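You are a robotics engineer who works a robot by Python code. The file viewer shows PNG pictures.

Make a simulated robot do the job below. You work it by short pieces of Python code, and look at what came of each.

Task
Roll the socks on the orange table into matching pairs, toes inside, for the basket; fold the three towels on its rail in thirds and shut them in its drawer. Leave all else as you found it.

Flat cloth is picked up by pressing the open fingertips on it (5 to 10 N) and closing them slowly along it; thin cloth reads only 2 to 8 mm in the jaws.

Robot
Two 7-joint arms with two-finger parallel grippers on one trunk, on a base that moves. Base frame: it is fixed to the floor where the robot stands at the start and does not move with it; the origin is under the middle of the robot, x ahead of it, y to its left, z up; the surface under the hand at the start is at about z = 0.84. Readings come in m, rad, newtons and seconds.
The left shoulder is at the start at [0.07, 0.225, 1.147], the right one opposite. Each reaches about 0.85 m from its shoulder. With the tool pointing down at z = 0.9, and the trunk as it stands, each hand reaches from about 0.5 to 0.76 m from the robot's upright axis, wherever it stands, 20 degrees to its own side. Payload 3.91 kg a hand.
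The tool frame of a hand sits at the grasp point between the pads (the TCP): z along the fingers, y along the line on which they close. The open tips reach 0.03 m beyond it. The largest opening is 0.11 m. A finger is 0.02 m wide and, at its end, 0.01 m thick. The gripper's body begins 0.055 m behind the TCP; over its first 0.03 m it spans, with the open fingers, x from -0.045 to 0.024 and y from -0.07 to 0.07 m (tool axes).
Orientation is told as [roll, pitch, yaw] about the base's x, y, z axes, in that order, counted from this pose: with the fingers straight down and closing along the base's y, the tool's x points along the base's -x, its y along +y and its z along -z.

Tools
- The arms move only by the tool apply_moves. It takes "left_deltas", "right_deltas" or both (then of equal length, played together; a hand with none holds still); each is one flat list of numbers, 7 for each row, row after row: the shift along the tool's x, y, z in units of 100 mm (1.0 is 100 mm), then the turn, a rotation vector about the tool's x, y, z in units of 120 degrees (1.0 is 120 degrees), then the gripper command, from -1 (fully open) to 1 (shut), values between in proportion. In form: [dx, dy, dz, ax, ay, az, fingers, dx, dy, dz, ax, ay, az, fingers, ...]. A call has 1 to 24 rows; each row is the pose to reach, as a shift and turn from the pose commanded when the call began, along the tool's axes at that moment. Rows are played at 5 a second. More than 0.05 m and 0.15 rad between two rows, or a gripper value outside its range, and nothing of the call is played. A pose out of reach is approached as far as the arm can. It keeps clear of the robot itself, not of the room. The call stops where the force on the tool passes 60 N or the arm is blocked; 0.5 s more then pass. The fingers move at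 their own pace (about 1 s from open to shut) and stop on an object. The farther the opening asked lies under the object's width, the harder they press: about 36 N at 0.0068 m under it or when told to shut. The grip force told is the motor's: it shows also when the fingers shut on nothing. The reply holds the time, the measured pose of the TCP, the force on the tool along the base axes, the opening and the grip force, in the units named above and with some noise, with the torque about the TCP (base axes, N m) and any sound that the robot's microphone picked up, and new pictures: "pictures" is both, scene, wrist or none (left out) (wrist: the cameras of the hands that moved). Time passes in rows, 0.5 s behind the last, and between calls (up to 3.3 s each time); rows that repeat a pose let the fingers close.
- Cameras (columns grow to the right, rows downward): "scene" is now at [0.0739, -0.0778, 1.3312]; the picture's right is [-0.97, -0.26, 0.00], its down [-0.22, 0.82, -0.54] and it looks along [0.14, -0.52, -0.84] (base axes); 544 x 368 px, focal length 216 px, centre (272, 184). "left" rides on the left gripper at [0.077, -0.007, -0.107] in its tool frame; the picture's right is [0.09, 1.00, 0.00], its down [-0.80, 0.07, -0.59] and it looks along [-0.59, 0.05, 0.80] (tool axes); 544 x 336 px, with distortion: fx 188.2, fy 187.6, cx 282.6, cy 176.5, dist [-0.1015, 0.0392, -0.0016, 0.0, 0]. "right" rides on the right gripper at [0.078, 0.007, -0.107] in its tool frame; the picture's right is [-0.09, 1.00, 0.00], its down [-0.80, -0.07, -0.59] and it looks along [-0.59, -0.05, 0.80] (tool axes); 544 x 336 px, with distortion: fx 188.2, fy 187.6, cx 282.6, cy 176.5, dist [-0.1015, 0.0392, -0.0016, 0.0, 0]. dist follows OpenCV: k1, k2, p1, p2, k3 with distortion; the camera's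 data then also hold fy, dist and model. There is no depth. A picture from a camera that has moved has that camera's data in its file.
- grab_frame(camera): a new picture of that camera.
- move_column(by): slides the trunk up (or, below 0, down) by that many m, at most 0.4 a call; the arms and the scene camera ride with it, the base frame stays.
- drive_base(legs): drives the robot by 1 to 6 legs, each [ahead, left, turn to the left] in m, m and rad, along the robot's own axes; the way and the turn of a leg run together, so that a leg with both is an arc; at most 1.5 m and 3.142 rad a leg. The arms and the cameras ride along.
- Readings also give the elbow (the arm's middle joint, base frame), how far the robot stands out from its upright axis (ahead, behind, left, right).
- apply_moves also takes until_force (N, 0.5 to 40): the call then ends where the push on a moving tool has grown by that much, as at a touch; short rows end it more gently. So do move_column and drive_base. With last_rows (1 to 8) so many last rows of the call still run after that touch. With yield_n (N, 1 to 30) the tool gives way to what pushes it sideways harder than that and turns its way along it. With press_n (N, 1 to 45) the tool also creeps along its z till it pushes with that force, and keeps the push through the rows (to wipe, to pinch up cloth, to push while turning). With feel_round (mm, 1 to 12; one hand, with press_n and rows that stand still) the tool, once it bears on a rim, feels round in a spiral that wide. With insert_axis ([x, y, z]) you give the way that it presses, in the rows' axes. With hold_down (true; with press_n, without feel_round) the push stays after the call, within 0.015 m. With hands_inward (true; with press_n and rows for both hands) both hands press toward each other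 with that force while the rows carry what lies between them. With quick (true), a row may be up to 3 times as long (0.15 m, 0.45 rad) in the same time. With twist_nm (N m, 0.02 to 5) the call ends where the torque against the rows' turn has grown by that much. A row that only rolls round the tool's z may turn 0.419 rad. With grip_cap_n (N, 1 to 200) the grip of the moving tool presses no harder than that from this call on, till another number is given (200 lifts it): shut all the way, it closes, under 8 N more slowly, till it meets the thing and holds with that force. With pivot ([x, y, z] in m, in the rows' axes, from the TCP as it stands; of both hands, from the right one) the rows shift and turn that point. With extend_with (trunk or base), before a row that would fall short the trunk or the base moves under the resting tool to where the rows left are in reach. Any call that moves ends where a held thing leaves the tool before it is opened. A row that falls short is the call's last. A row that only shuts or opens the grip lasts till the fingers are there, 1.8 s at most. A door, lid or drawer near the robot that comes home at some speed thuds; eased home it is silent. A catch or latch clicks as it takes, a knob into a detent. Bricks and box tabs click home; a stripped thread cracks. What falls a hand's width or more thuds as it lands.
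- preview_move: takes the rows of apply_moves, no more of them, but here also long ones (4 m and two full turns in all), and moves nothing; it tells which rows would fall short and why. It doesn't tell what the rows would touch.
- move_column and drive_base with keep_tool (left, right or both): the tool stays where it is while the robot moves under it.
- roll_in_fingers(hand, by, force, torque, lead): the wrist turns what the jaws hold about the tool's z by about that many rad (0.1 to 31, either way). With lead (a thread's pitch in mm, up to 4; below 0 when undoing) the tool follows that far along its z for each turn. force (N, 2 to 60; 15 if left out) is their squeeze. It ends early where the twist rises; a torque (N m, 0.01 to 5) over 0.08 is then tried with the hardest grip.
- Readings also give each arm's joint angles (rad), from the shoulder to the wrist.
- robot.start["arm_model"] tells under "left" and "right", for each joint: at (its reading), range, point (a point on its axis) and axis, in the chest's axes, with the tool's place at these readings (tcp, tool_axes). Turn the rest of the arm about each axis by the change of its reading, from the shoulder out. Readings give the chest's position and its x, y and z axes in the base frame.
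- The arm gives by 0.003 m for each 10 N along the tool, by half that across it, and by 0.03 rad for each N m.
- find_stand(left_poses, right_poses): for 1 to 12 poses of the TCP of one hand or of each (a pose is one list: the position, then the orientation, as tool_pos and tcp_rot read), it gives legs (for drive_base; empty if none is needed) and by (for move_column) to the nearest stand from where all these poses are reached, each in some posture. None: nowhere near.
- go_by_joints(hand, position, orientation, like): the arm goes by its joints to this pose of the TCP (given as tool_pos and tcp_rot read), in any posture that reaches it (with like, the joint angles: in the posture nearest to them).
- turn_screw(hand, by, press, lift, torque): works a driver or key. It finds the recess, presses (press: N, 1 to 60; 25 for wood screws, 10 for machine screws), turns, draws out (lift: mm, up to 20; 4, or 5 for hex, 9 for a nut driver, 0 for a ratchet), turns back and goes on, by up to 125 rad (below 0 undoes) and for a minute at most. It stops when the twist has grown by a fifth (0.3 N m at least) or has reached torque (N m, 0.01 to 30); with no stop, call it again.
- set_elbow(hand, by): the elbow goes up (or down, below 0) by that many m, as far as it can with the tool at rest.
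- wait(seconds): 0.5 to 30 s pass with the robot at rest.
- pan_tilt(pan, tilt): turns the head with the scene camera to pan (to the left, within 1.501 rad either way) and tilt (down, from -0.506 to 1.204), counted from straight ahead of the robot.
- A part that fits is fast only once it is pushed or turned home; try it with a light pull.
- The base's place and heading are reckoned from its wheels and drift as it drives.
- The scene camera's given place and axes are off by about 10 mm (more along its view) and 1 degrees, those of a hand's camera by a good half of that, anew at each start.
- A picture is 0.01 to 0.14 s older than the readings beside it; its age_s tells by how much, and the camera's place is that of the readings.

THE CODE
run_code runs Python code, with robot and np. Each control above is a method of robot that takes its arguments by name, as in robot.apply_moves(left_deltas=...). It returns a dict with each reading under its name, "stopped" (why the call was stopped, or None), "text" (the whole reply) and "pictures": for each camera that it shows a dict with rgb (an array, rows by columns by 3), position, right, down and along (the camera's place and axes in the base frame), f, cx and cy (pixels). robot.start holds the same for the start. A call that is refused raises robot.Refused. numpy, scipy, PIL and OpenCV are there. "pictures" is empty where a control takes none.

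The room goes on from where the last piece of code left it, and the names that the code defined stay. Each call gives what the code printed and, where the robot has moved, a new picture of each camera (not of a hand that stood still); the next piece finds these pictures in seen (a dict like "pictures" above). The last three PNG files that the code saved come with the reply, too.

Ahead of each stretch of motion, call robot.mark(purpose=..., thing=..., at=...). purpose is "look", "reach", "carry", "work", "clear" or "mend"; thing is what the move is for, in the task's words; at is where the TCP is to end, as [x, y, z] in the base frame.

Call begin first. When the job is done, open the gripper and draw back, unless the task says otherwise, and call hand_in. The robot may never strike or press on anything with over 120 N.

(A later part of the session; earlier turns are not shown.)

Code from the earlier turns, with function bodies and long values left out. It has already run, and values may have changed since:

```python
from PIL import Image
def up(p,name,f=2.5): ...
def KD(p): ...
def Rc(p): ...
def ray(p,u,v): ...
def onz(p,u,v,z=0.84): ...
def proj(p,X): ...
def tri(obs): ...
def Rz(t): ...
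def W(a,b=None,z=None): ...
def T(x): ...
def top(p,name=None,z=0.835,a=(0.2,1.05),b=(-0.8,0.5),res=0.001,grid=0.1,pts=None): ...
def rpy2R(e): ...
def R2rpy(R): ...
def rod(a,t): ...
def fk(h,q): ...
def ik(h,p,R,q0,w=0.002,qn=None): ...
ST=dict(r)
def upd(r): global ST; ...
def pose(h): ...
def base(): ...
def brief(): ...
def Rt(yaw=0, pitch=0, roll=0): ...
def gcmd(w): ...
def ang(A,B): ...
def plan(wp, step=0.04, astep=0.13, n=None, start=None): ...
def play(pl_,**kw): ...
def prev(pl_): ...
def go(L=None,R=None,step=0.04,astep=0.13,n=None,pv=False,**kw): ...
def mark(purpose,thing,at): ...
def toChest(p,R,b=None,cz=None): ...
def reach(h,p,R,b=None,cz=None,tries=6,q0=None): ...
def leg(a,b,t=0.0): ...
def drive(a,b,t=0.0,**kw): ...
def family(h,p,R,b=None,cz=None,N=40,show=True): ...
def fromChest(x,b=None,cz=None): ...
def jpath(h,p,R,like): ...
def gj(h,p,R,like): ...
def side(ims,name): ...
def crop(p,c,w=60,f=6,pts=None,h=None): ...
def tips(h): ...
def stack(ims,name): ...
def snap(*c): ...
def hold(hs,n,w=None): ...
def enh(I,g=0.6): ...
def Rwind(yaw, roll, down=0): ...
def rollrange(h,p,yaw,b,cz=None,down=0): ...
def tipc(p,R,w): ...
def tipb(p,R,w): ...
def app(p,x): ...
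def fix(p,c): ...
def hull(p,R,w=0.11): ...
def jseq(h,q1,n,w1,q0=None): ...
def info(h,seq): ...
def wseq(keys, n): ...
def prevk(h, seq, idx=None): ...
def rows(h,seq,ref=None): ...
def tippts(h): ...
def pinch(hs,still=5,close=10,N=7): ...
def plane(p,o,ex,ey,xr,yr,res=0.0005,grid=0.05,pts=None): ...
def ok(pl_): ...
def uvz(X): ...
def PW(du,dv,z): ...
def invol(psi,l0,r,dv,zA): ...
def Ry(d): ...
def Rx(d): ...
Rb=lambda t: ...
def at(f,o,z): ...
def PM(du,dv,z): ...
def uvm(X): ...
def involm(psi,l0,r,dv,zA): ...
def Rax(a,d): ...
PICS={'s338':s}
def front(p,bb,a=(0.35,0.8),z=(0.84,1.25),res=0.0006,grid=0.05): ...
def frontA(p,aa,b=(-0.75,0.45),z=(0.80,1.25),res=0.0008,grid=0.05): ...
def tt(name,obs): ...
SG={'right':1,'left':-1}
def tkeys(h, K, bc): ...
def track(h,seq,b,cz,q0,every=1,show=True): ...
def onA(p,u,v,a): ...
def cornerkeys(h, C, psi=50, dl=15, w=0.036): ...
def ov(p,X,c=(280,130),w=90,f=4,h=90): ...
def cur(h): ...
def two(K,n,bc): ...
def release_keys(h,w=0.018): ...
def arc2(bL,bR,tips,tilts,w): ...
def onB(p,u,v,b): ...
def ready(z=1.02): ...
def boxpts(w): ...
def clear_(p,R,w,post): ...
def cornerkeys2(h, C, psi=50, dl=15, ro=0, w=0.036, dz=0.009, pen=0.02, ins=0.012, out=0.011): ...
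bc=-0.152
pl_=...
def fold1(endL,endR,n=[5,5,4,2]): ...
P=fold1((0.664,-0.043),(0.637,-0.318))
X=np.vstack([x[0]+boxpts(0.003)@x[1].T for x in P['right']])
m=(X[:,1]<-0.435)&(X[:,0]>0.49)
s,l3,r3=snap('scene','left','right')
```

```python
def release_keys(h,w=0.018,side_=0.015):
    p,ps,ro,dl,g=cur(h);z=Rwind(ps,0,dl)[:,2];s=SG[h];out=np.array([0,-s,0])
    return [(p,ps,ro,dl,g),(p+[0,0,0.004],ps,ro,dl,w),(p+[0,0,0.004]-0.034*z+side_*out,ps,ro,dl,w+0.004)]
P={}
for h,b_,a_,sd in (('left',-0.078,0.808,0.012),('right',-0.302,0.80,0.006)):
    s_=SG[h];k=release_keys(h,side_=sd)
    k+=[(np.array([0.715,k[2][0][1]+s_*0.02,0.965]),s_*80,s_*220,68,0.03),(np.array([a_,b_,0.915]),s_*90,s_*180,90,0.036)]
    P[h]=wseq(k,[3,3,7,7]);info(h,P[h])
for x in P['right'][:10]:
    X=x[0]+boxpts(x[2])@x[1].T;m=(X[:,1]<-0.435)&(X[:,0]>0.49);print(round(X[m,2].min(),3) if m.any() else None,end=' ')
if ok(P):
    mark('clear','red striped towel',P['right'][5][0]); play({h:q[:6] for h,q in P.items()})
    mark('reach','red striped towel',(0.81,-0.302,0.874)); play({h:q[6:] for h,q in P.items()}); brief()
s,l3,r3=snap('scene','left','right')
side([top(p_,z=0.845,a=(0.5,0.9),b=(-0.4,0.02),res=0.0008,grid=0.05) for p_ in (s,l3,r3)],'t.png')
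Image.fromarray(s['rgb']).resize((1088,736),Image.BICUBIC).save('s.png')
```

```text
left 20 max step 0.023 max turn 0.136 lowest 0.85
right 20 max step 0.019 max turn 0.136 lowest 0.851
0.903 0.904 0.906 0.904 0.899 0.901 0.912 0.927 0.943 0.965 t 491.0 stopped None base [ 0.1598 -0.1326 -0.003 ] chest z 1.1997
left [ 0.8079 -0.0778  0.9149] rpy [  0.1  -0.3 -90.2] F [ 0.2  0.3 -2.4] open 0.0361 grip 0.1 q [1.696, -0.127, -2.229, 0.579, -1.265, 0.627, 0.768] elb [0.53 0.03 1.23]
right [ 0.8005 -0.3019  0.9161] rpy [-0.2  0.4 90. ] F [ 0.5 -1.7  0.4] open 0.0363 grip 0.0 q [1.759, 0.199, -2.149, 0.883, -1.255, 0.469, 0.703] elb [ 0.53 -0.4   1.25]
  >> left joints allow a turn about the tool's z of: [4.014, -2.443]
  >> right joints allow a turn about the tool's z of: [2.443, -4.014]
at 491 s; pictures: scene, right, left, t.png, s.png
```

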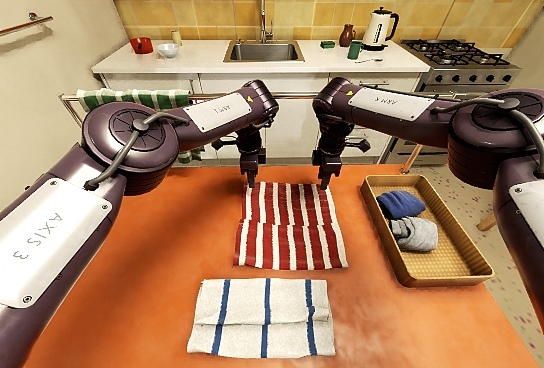

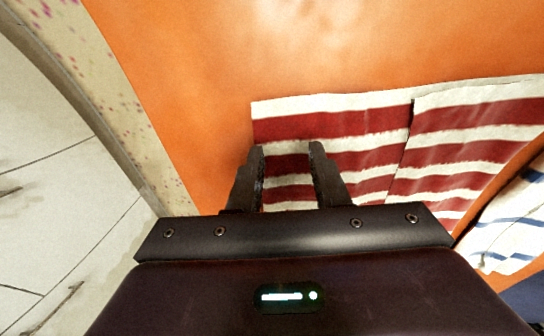

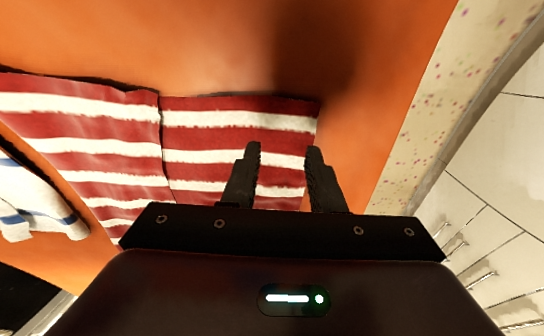

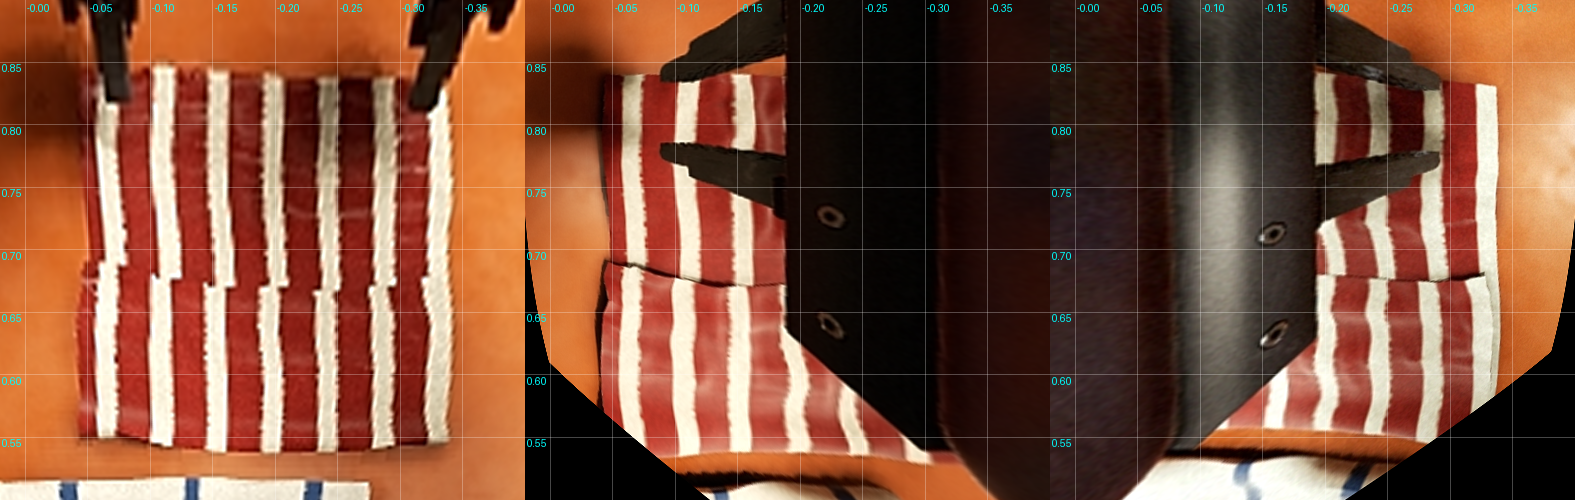

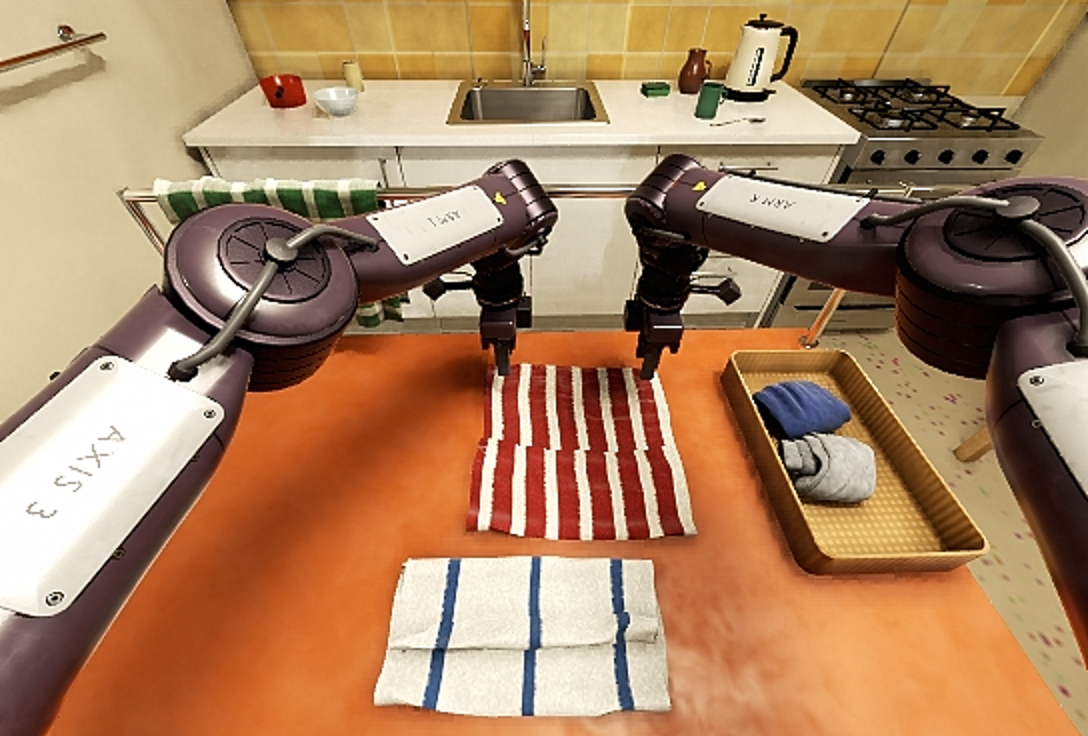

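```python
pl_=plan({'left':[((0.816,-0.078,0.881),Rt(270),0.036)],'right':[((0.811,-0.302,0.881),Rt(90),0.036)]},n=[2])
if ok(pl_):
    play(pl_)
    mark('work','red striped towel',(0.811,-0.302,0.873))
    pinch(['left','right'],still=4,close=9);brief()
s,l3,r3=snap('scene','left','right')
side([top(p_,z=0.845,a=(0.5,0.9),b=(-0.4,0.02),res=0.0008,grid=0.05) for p_ in (s,l3,r3)],'t.png')
```

```text
t 500.4 stopped None base [ 0.1598 -0.1326 -0.003 ] chest z 1.1998
left [ 0.8164 -0.0778  0.8715] rpy [  0.2   0.1 -89.9] F [-1.3  1.3  8.5] open 0.0025 grip 15.3 q [1.559, -0.25, -2.457, 0.353, -1.152, 0.799, 0.796] elb [0.52 0.   1.18]
right [ 0.8111 -0.3014  0.8714] rpy [ 0.1 -0.4 90. ] F [ 1.9 -1.   5.2] open 0.0027 grip 12.5 q [1.641, 0.115, -2.196, 0.693, -1.194, 0.515, 0.651] elb [ 0.53 -0.38  1.21]
  >> left joints allow a turn about the tool's z of: [4.014, -2.269]
  >> right joints allow a turn about the tool's z of: [2.618, -3.84]
at 500 s; pictures: scene, right, left, t.png
```

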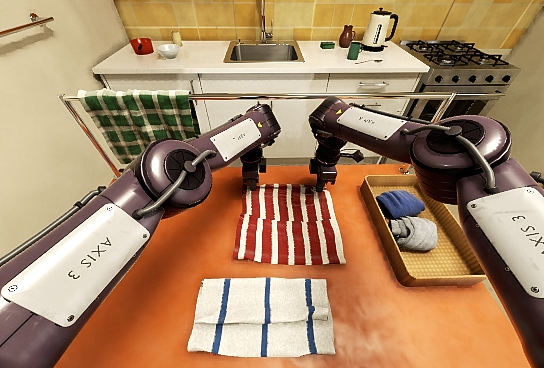

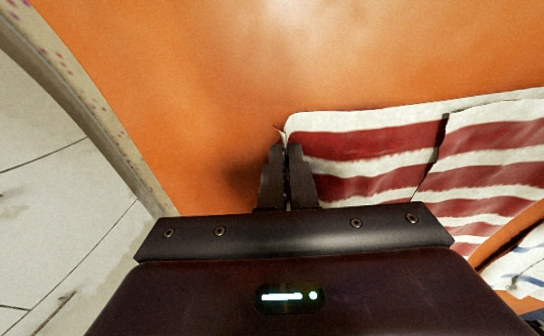

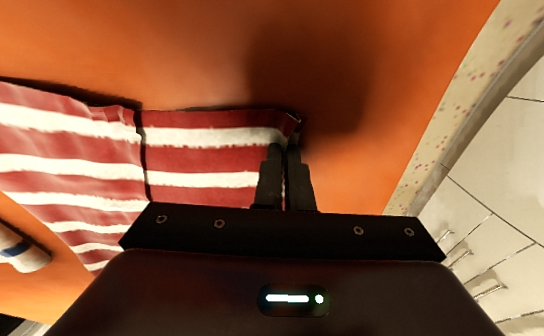

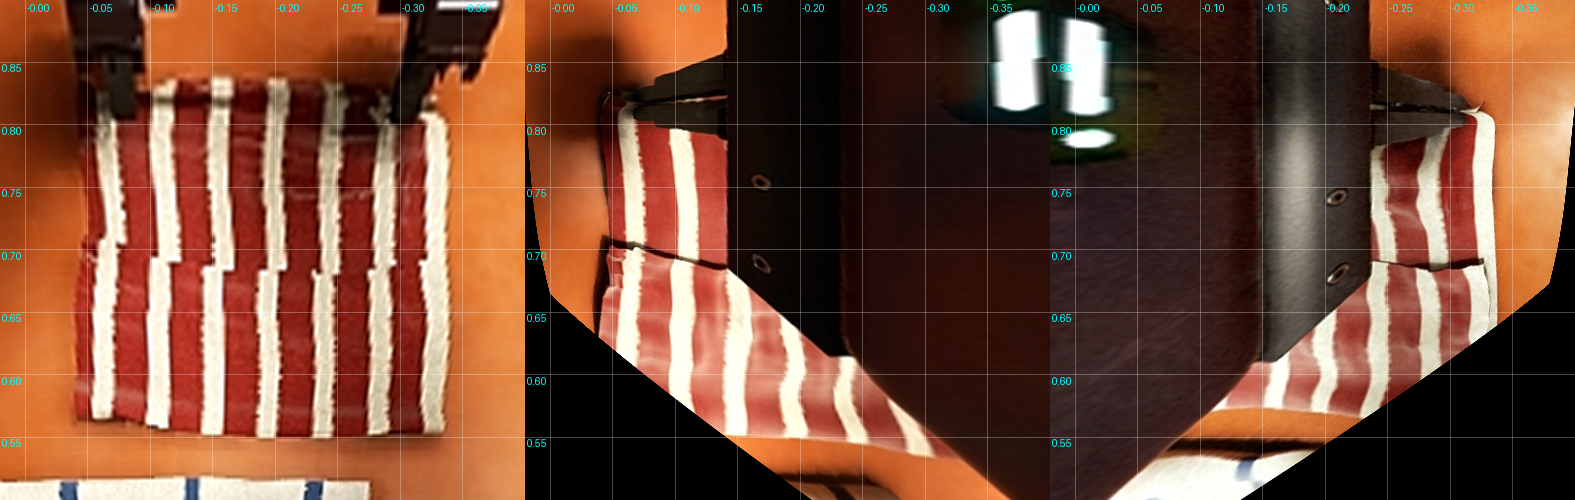

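```python
def fold2(ends):
    wp={}
    for h,R0 in (('left',Rt(270)),('right',Rt(90))):
        p,_=pose(h);e=ends[h];c=(p[0]+e)/2;r=(p[0]-e)/2
        pts=[(p[0]-0.006,0.865,0,0),(c+0.68*r,0.85+0.68*r,4,0),(c-0.004,0.85+0.94*r,10,0),(c-0.70*r,0.85+0.66*r,16,0),(e,0.858,12,0),
             (e+0.002,0.853,2,0.016),(e-0.012,0.8505,-4,0.017),(e-0.055,0.8505,-4,0.017),(e-0.068,0.885,0,0.02)]
        wp[h]=[]
        for a_,z_,t,g in pts:
            R=Ry(-t)@R0;wp[h].append((np.array([a_,p[1],z_])-0.03*R[:,2],R,g))
    return wp,plan(wp,n=[2,3,3,3,4,4,2,5,2])
wp,pl_=fold2({'left':0.622,'right':0.607});info('left',pl_['left']);info('right',pl_['right'])
if ok(pl_):
    mark('work','red striped towel',wp['right'][4][0]); play({h:q[:15] for h,q in pl_.items()}); A=snap('left','right')
    play({h:q[15:] for h,q in pl_.items()}); brief()
s,l3,r3=snap('scene','left','right')
side([crop(A[0],(300,140),100,4,h=70),crop(A[1],(266,140),100,4,h=70)],'f.png')
side([crop(l3,(340,140),100,4,h=70),crop(r3,(226,140),100,4,h=70)],'w.png')
```

```text
left 28 max step 0.029 max turn 0.052 lowest 0.849
right 28 max step 0.03 max turn 0.052 lowest 0.849
t 507.7 stopped None base [ 0.1598 -0.1326 -0.003 ] chest z 1.1987
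left [ 0.5534 -0.0771  0.9158] rpy [ -0.2  -0.1 -90. ] F [-0.4 -0.1 -0.9] open 0.0203 grip 0.1 q [1.861, 0.414, -1.943, 2.005, -1.23, 0.136, 1.569] elb [0.51 0.19 1.27]
right [ 0.5382 -0.3018  0.915 ] rpy [ 0.  0. 90.] F [ 0.3 -1.7 -0.5] open 0.0205 grip 0.0 q [1.904, 0.785, -2.018, 2.19, -1.269, 0.07, 1.358] elb [ 0.45 -0.56  1.26]
  >> left joints allow a turn about the tool's z of: [4.887, -1.396]
  >> right joints allow a turn about the tool's z of: [1.571, -4.363]
at 508 s; pictures: scene, right, left, f.png, w.png
```

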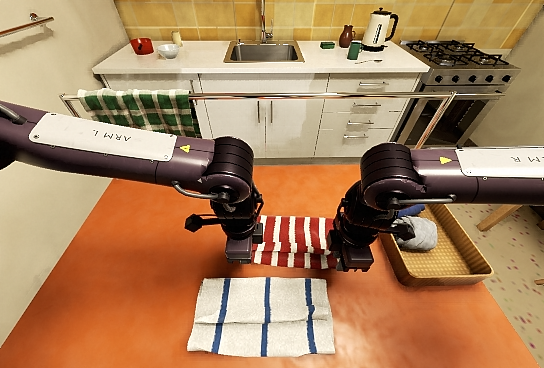

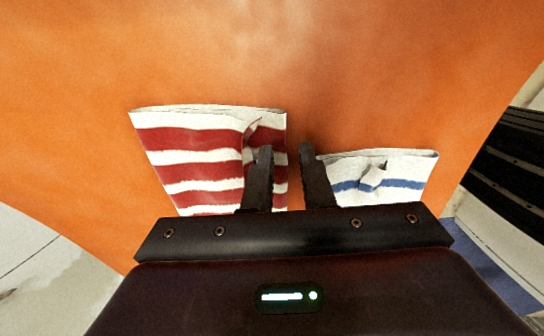

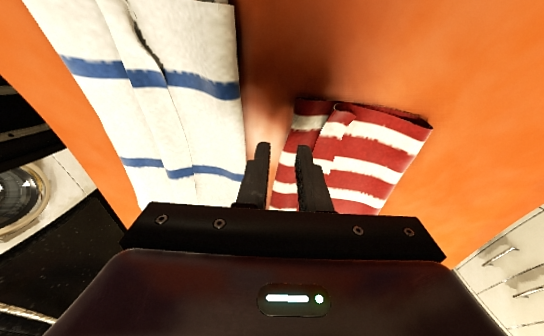

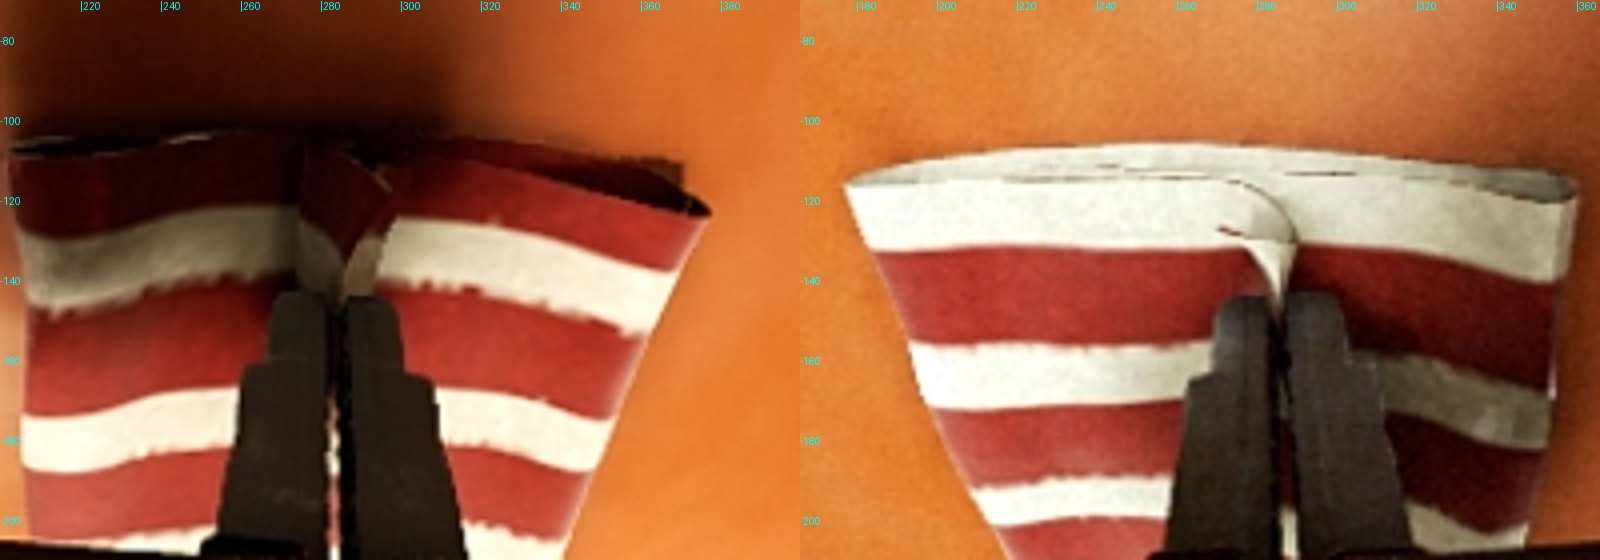

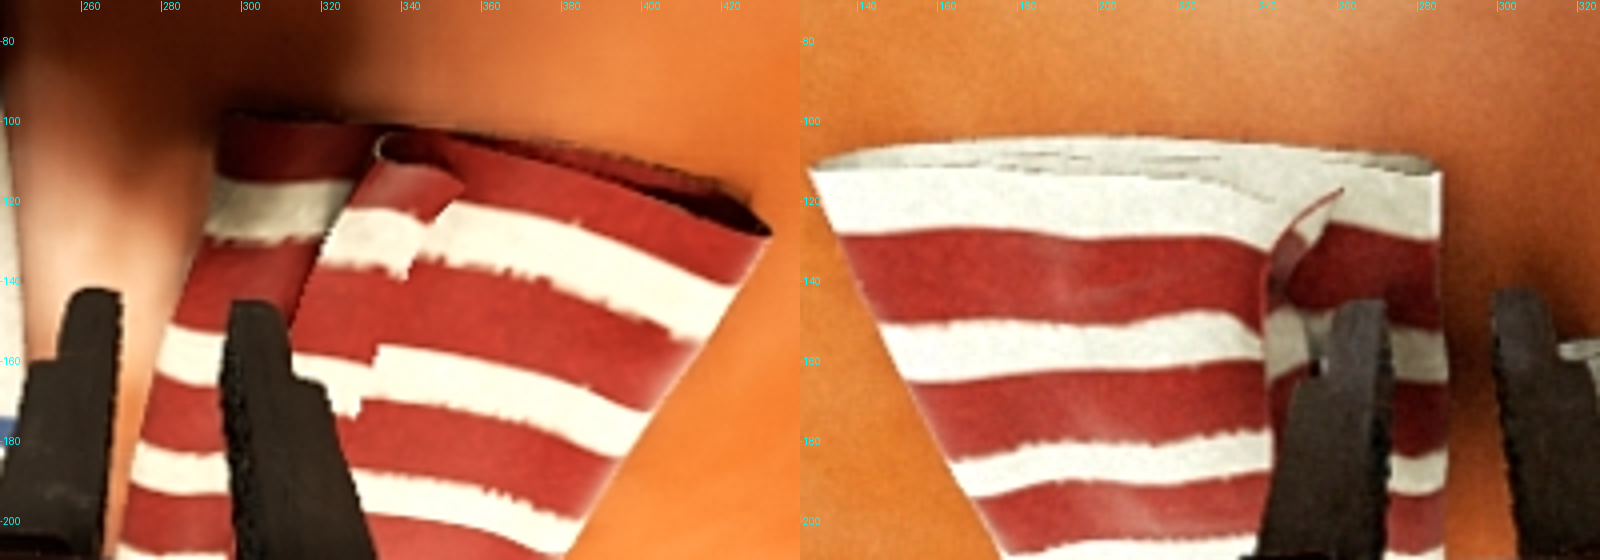

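```python
Rh=Ry(-55)@Rt(90)
for bb in [(-0.22,-0.18),(-0.30,-0.18),(-0.22,-0.13),(-0.15,-0.13),(-0.28,-0.30)]:
    seq=[(np.array([a_,-0.405,0.735]),Rh,0) for a_ in (0.22,0.285,0.2,0.1,0.0,-0.06)]
    o=track('right',seq,(*bb,0),1.2,[1.6,0.8,-2.1,2.0,-0.9,-0.9,1.5],show=False)
    print(bb);[print('   ',np.round(q,2),round(float(e),4)) for q,e in o[1::2]]
```

```text
(-0.22, -0.18)
    [ 1.21  0.83 -2.37  1.74  0.55 -0.86  0.11] 0.0
    [ 0.72  0.91 -2.39  1.97  1.44 -0.76 -0.68] 0.0
    [-0.42  0.99 -1.54  2.    1.44 -0.18 -1.  ] 0.0
(-0.3, -0.18)
    [ 1.34  0.67 -2.4   1.52  0.25 -0.76  0.45] 0.0
    [ 1.07  0.85 -2.54  1.91  1.11 -0.91 -0.3 ] 0.0
    [ 0.07  1.02 -1.86  2.02  1.44 -0.44 -0.92] 0.0
(-0.22, -0.13)
    [ 1.24  0.94 -2.41  1.72  0.56 -0.74  0.1 ] 0.0
    [ 0.85  1.03 -2.53  1.97  1.34 -0.68 -0.52] 0.0
    [-0.36  1.13 -1.61  1.98  1.44 -0.17 -0.84] 0.0
(-0.15, -0.13)
    [ 1.28  0.39 -2.54  1.87 -1.44 -1.63  2.33] 0.0829
    [ 1.01  0.62 -2.54  2.03 -1.44 -1.98  2.28] 0.0269
    [ 0.77  0.62 -2.54  2.06 -1.2  -1.98  2.07] 0.0954
(-0.28, -0.3)
    [ 1.42  0.3  -2.48  1.53 -0.13 -0.98  0.96] 0.0
    [ 1.34  0.2  -2.54  1.92 -0.66 -1.47  1.6 ] 0.0
    [ 0.98  0.25 -2.53  2.05 -0.57 -1.94  1.48] 0.0
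at 508 s; pictures: none, as the robot has not moved
```

```python
for t in (50,60):
  Rh=Ry(-t)@Rt(90)
  for bb in [(-0.36,-0.18),(-0.36,-0.25),(-0.42,-0.18),(-0.33,-0.10)]:
    seq=[(np.array([a_,-0.405,0.735]),Rh,0) for a_ in (0.22,0.285,0.2,0.1,0.0,-0.04)]
    o=track('right',seq,(*bb,0),1.2,[1.4,0.5,-2.2,1.5,-0.5,-0.8,1.0],show=False)
    print(t,bb,[(np.round(q,2).tolist(),round(float(e),3)) for q,e in o[1::2]])
```

```text
50 (-0.36, -0.18) [([1.42, 0.52, -2.43, 1.31, -0.02, -0.57, 0.73], 0.0), ([1.33, 0.84, -2.54, 1.87, 0.51, -0.92, 0.2], 0.0), ([0.9, 0.9, -2.54, 2.03, 1.34, -0.87, -0.56], 0.0)]
50 (-0.36, -0.25) [([1.41, 0.37, -2.4, 1.28, -0.15, -0.64, 0.86], 0.0), ([1.37, 0.59, -2.54, 1.86, 0.28, -1.1, 0.51], 0.0), ([0.6, 0.77, -2.18, 1.99, 1.44, -0.92, -0.86], 0.0)]
50 (-0.42, -0.18) [([1.36, 0.4, -2.39, 1.01, -0.08, -0.4, 0.77], 0.0), ([1.43, 0.72, -2.54, 1.73, 0.24, -0.84, 0.49], 0.0), ([1.1, 0.91, -2.54, 1.99, 0.99, -0.92, -0.26], 0.0)]
50 (-0.33, -0.1) [([1.41, 0.75, -2.44, 1.39, 0.13, -0.5, 0.53], 0.0), ([1.27, 1.11, -2.54, 1.9, 0.64, -0.69, -0.02], 0.0), ([0.86, 1.21, -2.54, 2.04, 1.2, -0.59, -0.47], 0.0)]
60 (-0.36, -0.18) [([1.31, 0.54, -2.42, 1.28, 0.26, -0.7, 0.55], 0.0), ([1.15, 0.77, -2.54, 1.76, 0.99, -0.91, -0.13], 0.0), ([0.48, 0.95, -2.13, 1.92, 1.44, -0.6, -0.77], 0.0)]
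60 (-0.36, -0.25) [([1.33, 0.37, -2.44, 1.27, 0.11, -0.8, 0.71], 0.0), ([1.15, 0.56, -2.54, 1.74, 1.0, -1.11, -0.1], 0.0), ([0.24, 0.77, -1.83, 1.9, 1.44, -0.59, -1.01], 0.0)]
60 (-0.42, -0.18) [([1.3, 0.39, -2.45, 1.0, 0.14, -0.55, 0.73], 0.0), ([1.27, 0.71, -2.54, 1.66, 0.69, -0.9, 0.18], 0.0), ([0.94, 0.79, -2.54, 1.85, 1.4, -0.86, -0.49], 0.0)]
60 (-0.33, -0.1) [([1.29, 0.75, -2.43, 1.35, 0.43, -0.59, 0.39], 0.0), ([1.1, 1.02, -2.53, 1.79, 1.03, -0.68, -0.18], 0.0), ([0.59, 1.12, -2.36, 1.91, 1.44, -0.48, -0.57], 0.0)]
at 508 s; pictures: none, as the robot has not moved
```

```python
ims=[top(p_,z=0.0,a=(-1.6,0.6),b=(-1.6,1.0),res=0.004,grid=0.2) for p_ in (PICS['b'][1],PICS['d'][1])]
ims2=[top(p_,z=0.0,a=(-1.6,0.6),b=(-1.6,1.0),res=0.004,grid=0.2) for p_ in (PICS['a'][1],PICS['b'][2])]
side(ims,'f.png');side(ims2,'w.png')
```

```text
at 508 s; pictures: f.png, w.png
```

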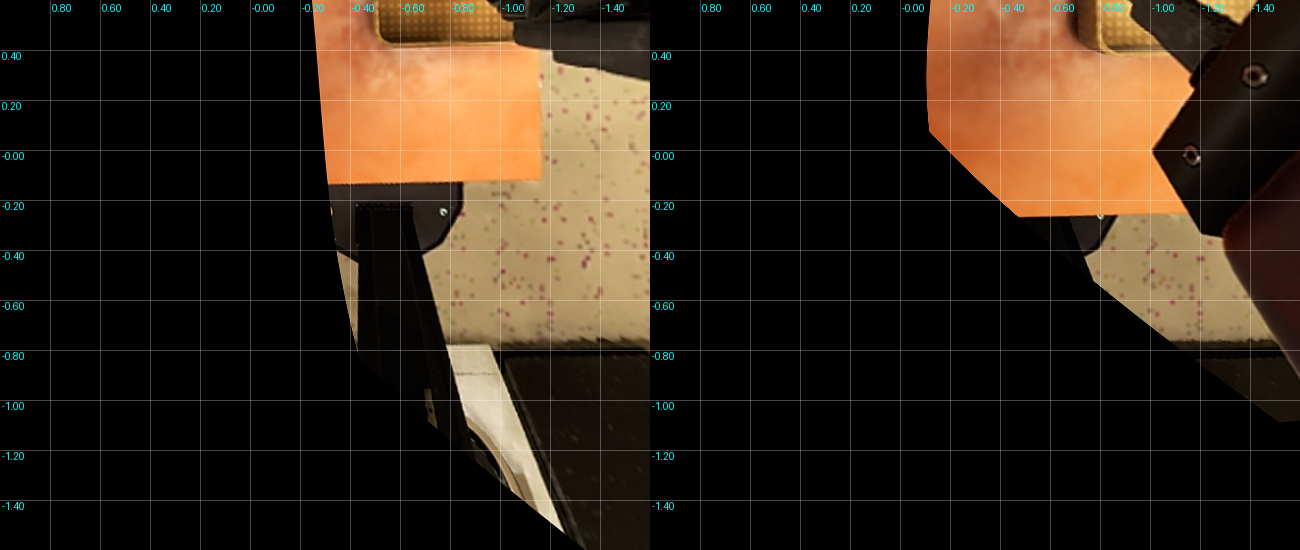

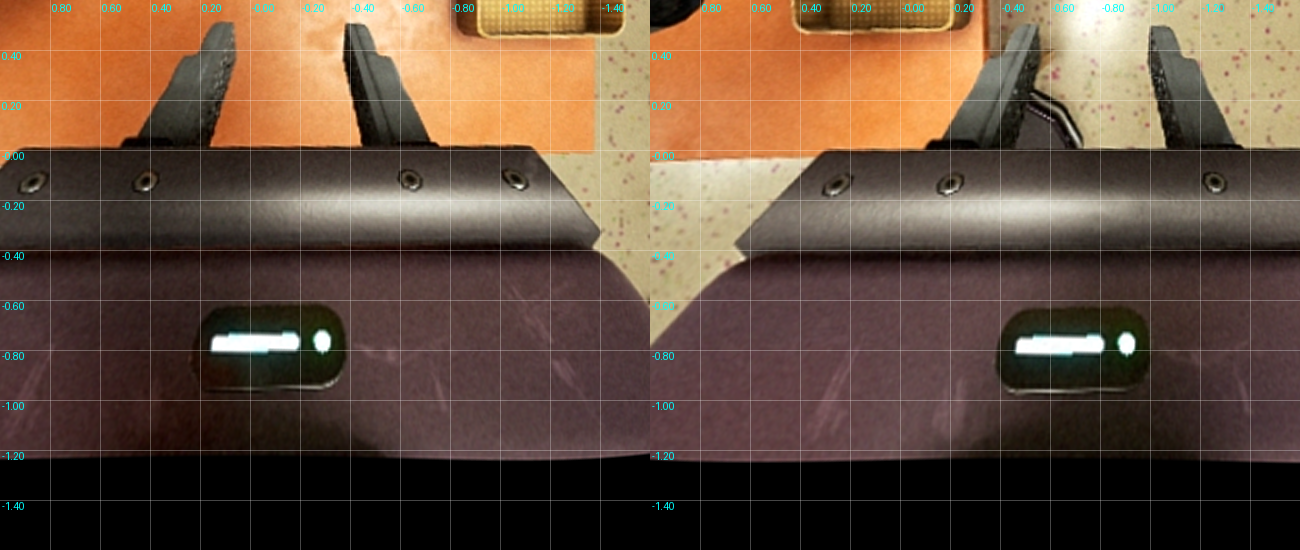

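```python
pl_=plan({'left':[((0.56,-0.01,0.99),Rt(270),0.045)],'right':[((0.60,-0.405,1.0),Ry(-28)@Rt(90),0.04)]},n=[6]);info('left',pl_['left']);info('right',pl_['right'])
print(min((x[0]+boxpts(x[2])@x[1].T)[:,2][(x[0]+boxpts(x[2])@x[1].T)[:,1]<-0.43].min(initial=9) for x in pl_['right']))
if ok(pl_):
    mark('reach','drawer',(0.12,-0.405,1.0)); play(pl_)
    s,=snap('scene');PICS['j']=[s];top(s,'t.png',z=0.85,a=(0.33,0.78),b=(-0.4,0.1),res=0.0007,grid=0.05)
    drive(-0.33,-0.13);brief()
s,l,r_=snap('scene','left','right');PICS['k']=[s,l,r_]
Image.fromarray(s['rgb']).resize((1088,736),Image.BICUBIC).save('s.png')
```

```text
left 6 max step 0.017 max turn 0.001 lowest 0.898
right 6 max step 0.025 max turn 0.081 lowest 0.898
1.0272776999203486
t 513.3 stopped None base [-0.3233 -0.1288  0.007 ] chest z 1.1992
left [ 0.0756 -0.002   0.9895] rpy [  0.1  -0.1 -89.6] F [ 0.7  0.8 -2.4] open 0.0454 grip 0.1 q [2.152, 0.627, -2.028, 2.131, -1.239, 0.337, 1.459] elb [-0.04  0.26  1.33]
right [ 0.1169 -0.3952  1.0003] rpy [-28.2   0.   90.5] F [ 0.3 -1.8 -2.1] open 0.0405 grip 0.1 q [2.131, 1.304, -2.004, 2.356, -1.288, -0.246, 1.007] elb [-0.16 -0.64  1.24]
at 513 s; pictures: scene, right, left, t.png, s.png
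```

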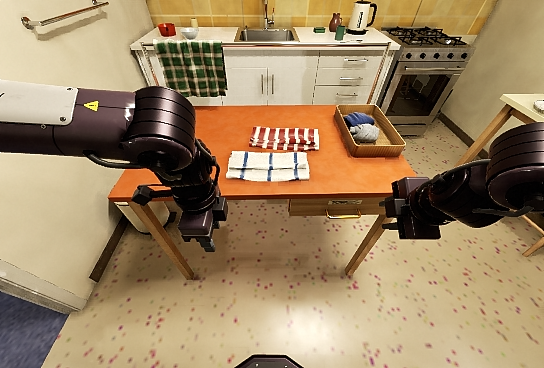

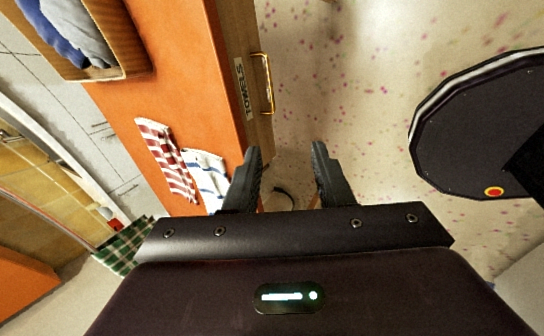

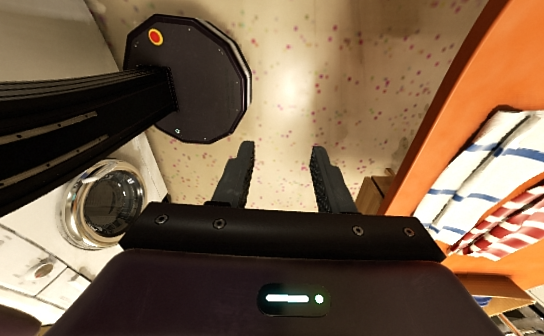

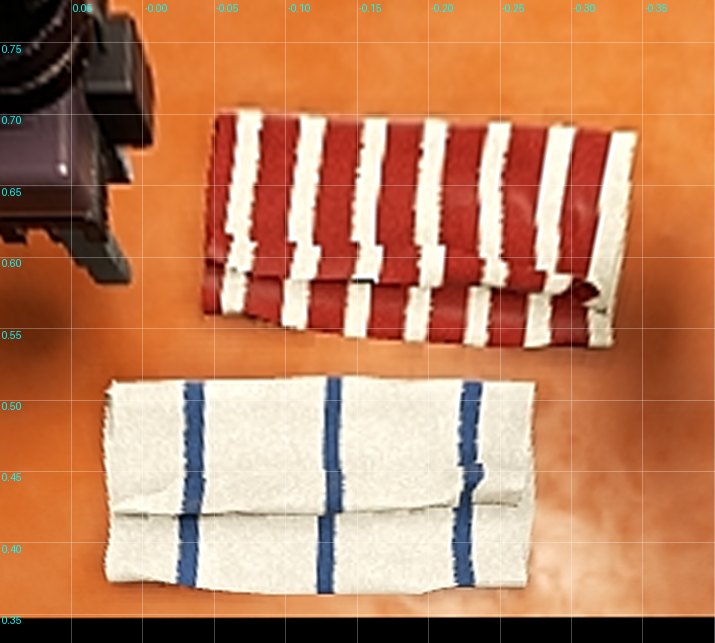

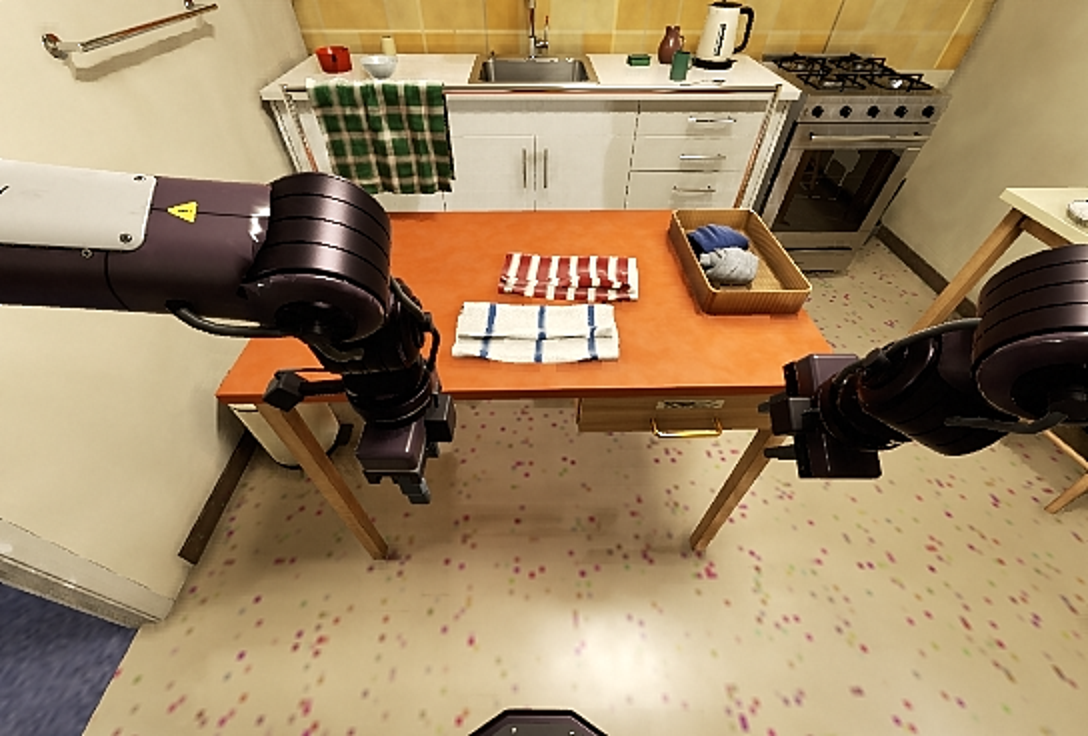

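```python
side([crop(r_,(260,95),30,8,h=55),crop(s,(335,208),55,9,h=22)],'w.png')
```

```text
at 513 s; pictures: w.png
```

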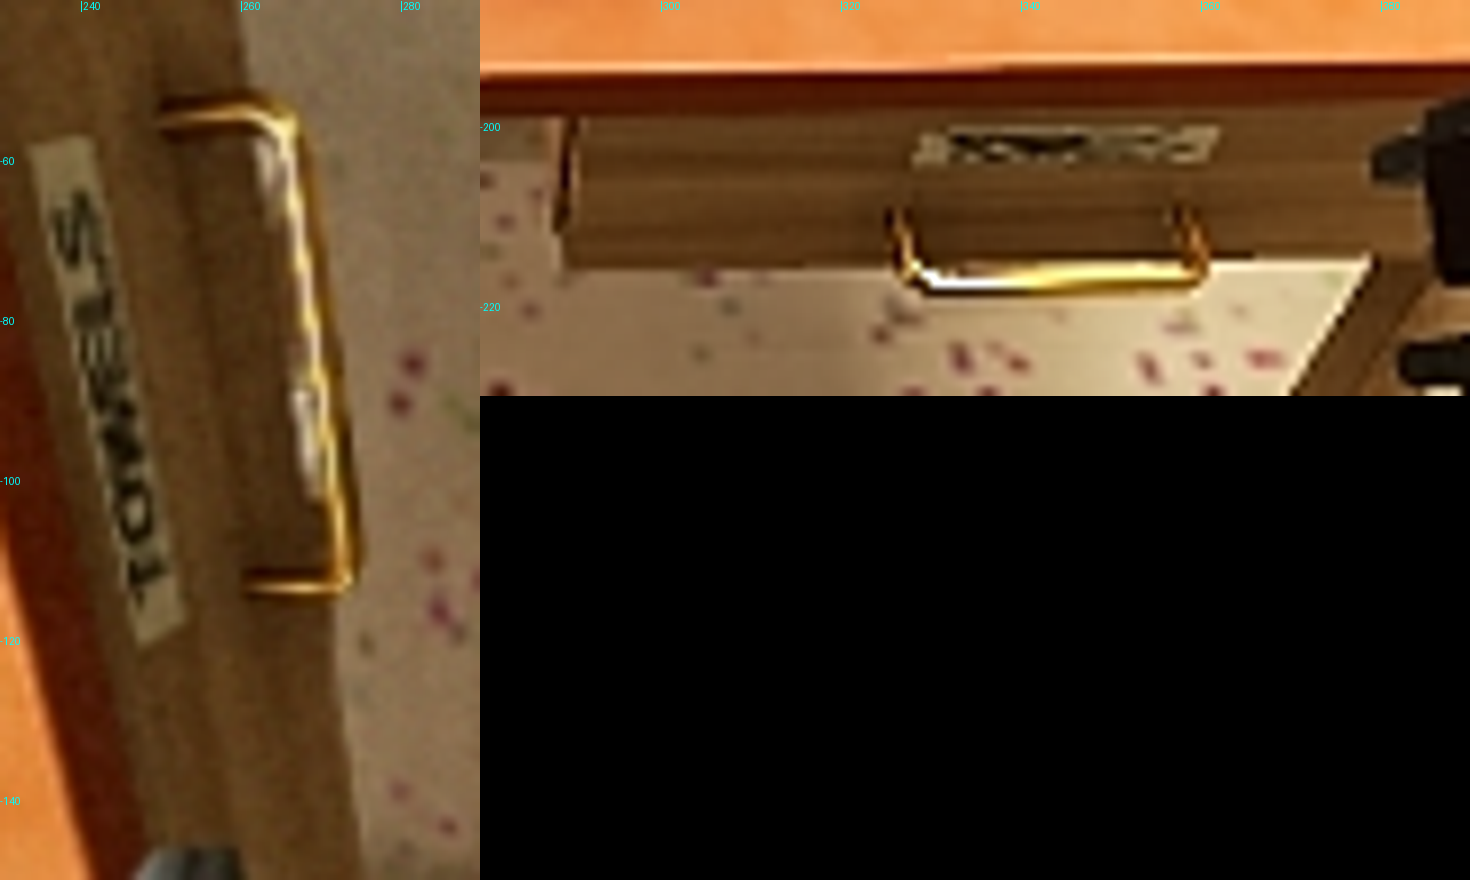

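```python
A1=tt('root R',[(r_,250,54.7),(s,357.5,208.7)]);A2=tt('root L',[(r_,260.5,112.7),(s,326,209)])
B1=tt('corner R',[(r_,266.5,54),(s,360.3,216.5)]);B2=tt('corner L',[(r_,274,112.7),(s,327.7,217.3)])
tt('label',[(r_,233.5,58),(s,362,200)]);tt('label',[(r_,247,120.5),(s,329,200.5)])
for uv in [(289,215.7),(290.5,199),(379,214)]: print(np.round(onA(s,*uv,A1[0]),3))
print(T(onz(s,300,194,0.842)),T(onz(s,150,197.5,0.842)),T(onz(r_,203,5,0.842)),T(onz(r_,240,145,0.842)))
Hb=(B1+B2)/2;Rh=Ry(-55)@Rt(90)
pre=Hb-0.085*Rh[:,2]
pl_=plan({'right':[(pre+[-0.04,0,0.06],Ry(-48)@Rt(90),0.04),(pre,Rh,0.04)]},n=[5,3]);info('right',pl_['right'])
full=plan({'right':[(pre,Rh,0.04),(Hb-0.012*Rh[:,2],Rh,0.04),(Hb-0.012*Rh[:,2]-[0.33,0,0],Rh,0.04)]});prev(full)
if ok(pl_):
    mark('reach','drawer',Hb); play(pl_); brief()
s2,r2=snap('scene','right')
side([ov(r2,[A1,A2,B1,B2],c=(260,110),w=70,f=4,h=110)],'w.png')
```

```text
root R [ 0.341 -0.461  0.728] [[1.4, -0.1], [-0.0, -0.8]]
root L [ 0.336 -0.338  0.731] [[1.2, -0.2], [-0.0, -0.7]]
corner R [ 0.3   -0.459  0.731] [[0.5, -0.1], [-0.0, -0.3]]
corner L [ 0.3   -0.34   0.727] [[1.1, -0.2], [-0.1, -0.7]]
label [ 0.338 -0.46   0.784] [[1.4, -0.0], [0.1, -0.7]]
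label [ 0.333 -0.339  0.786] [[1.5, -0.1], [0.1, -0.9]]
[ 0.341 -0.202  0.672]
[ 0.341 -0.2    0.777]
[ 0.341 -0.557  0.69 ]
[ 0.3098 -0.2263  0.842 ] [0.2879 0.2684 0.842 ] [ 0.3255 -0.5313  0.842 ] [ 0.3189 -0.3085  0.842 ]
right 8 max step 0.042 max turn 0.069 lowest 0.736
29 rows; every row is in reach
t 515.3 stopped None base [-0.3234 -0.1288  0.007 ] chest z 1.1989
left [ 0.0756 -0.002   0.9893] rpy [  0.1  -0.1 -89.6] F [-0.7 -0.5 -2.1] open 0.0454 grip 0.1 q [2.154, 0.628, -2.026, 2.135, -1.239, 0.337, 1.461] elb [-0.04  0.26  1.33]
right [ 0.231  -0.3996  0.7785] rpy [-54.9   0.1  90.1] F [ 1.4 -3.1 -2.1] open 0.0405 grip 0.0 q [1.237, 1.03, -2.154, 1.772, 0.305, -0.712, 0.091] elb [-0.09 -0.6   1.13]
  >> right joints allow a turn about the tool's z of: [4.712, -3.316]
at 515 s; pictures: scene, right, w.png
```

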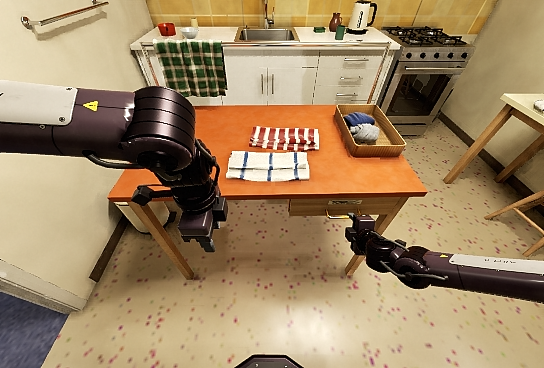

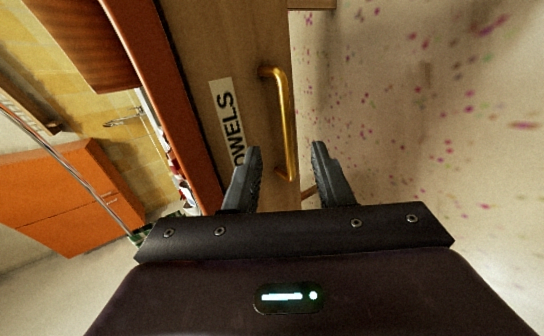

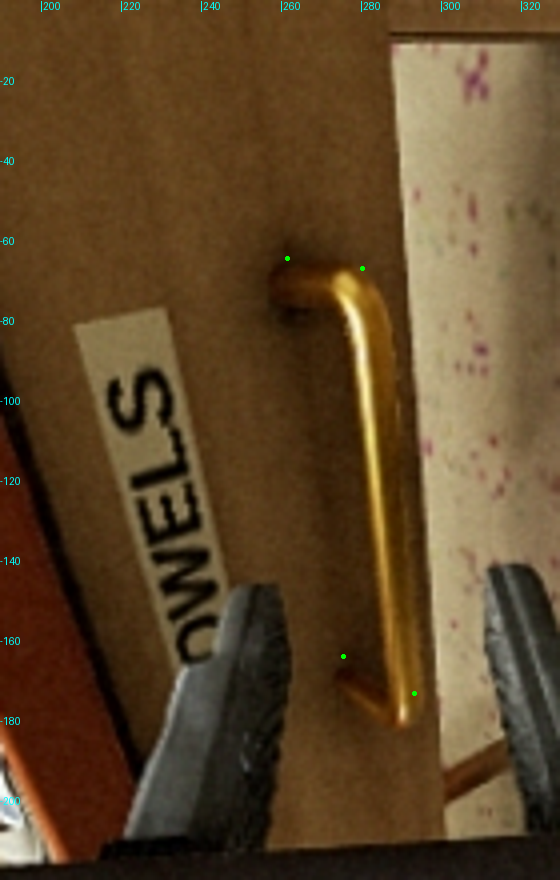

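```python
A1=tt('root R',[(r_,250,54.7),(s,357.5,208.7),(r2,259,71.5)]);A2=tt('root L',[(r_,260.5,112.7),(s,326,209),(r2,274,169)])
B1=tt('corner R',[(r_,266.5,54),(s,360.3,216.5),(r2,281,69)]);B2=tt('corner L',[(r_,274,112.7),(s,327.7,217.3),(r2,292,180)])
tt('root R',[(r_,250,54.7),(r2,259,71.5)]);tt('corner R',[(r_,266.5,54),(r2,281,69)]);tt('corner L',[(r_,274,112.7),(r2,292,180)])
tt('label',[(r_,233.5,58),(r2,208,81),(s,362,200)])
Hb=(B1+B2)/2;g=Hb-0.013*Rh[:,2]
for w in (0.04,0.03,0.01):
    X=g+boxpts(w)@Rh.T;print(w,'max a',X[:,0].max().round(3),'max a above z0.80',X[X[:,2]>0.80,0].max().round(3))
```

```text
root R [ 0.336 -0.458  0.735] [[1.7, 1.6], [0.2, -0.8], [-0.3, -2.8]]
root L [ 0.331 -0.338  0.737] [[1.4, 1.1], [0.3, -0.7], [0.1, -1.4]]
corner R [ 0.3   -0.459  0.732] [[0.6, 0.3], [-0.1, -0.2], [-0.6, -1.0]]
corner L [ 0.295 -0.339  0.734] [[1.5, 1.3], [0.3, -0.6], [-0.4, -2.1]]
root R [ 0.34  -0.458  0.734] [[0.5, 1.7], [-0.9, -3.2]]
corner R [ 0.302 -0.458  0.73 ] [[0.1, 0.5], [-0.2, -1.0]]
corner L [ 0.294 -0.341  0.737] [[1.2, 0.9], [-1.9, -2.0]]
label [ 0.333 -0.458  0.79 ] [[1.6, 1.4], [-0.2, -2.1], [0.3, -0.7]]
0.04 max a 0.329 max a above z0.80 0.282
0.03 max a 0.326 max a above z0.80 0.282
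0.01 max a 0.32 max a above z0.80 0.282
at 515 s; pictures: none, as the robot has not moved
```

```python
pl_=plan({'right':[(g,Rh,0.03)]},n=[4])
play(pl_);play(hold(['right'],0,[0.015,0,0,0]));brief()
if ST['right_opening']>0.005:
    p,R=pose('right')
    pl_=plan({'right':[(p-[0.008,0,0],R,0),(p-[0.15,0,0],R,0),(p-[0.16,0,0],R,0)]},n=[2,8,2])
    if ok(pl_):
        mark('work','drawer',p-[0.16,0,0]); play(pl_,yield_n=8); brief()
s,r2=snap('scene','right')
side([crop(s,(340,225),75,7,h=50)],'w.png')
```

```text
t 518.9 stopped None base [-0.3234 -0.1288  0.007 ] chest z 1.1989
left [ 0.0755 -0.0018  0.9895] rpy [  0.1  -0.1 -89.6] F [ 0.  -1.2 -0.8] open 0.0454 grip 0.1 q [2.155, 0.628, -2.026, 2.135, -1.239, 0.339, 1.461] elb [-0.04  0.26  1.33]
right [ 0.2856 -0.3992  0.738 ] rpy [-55.    0.8  90.4] F [-0.7 -1.3 -2.5] open 0.0099 grip 35.6 q [1.157, 0.85, -2.087, 1.471, 0.241, -0.613, 0.183] elb [-0.06 -0.57  1.1 ]
  >> right joints allow a turn about the tool's z of: [4.712, -3.491]
t 521.7 stopped None base [-0.3234 -0.1289  0.007 ] chest z 1.1989
left [ 0.076  -0.0027  0.9893] rpy [ -0.   -0.1 -89.6] F [ 0.3  0.1 -0.7] open 0.0454 grip 0.1 q [2.155, 0.632, -2.026, 2.138, -1.239, 0.337, 1.461] elb [-0.04  0.26  1.33]
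right [ 0.1331 -0.4049  0.7381] rpy [-55.7   1.4  90.7] F [ 11.7 -12.3  -3.1] open 0.0097 grip 35.8 q [1.021, 1.066, -2.265, 1.857, 0.778, -0.728, -0.232] elb [-0.12 -0.61  1.11]
  >> right joints allow a turn about the tool's z of: [3.491, -2.793]
at 522 s; pictures: scene, right, w.png
```

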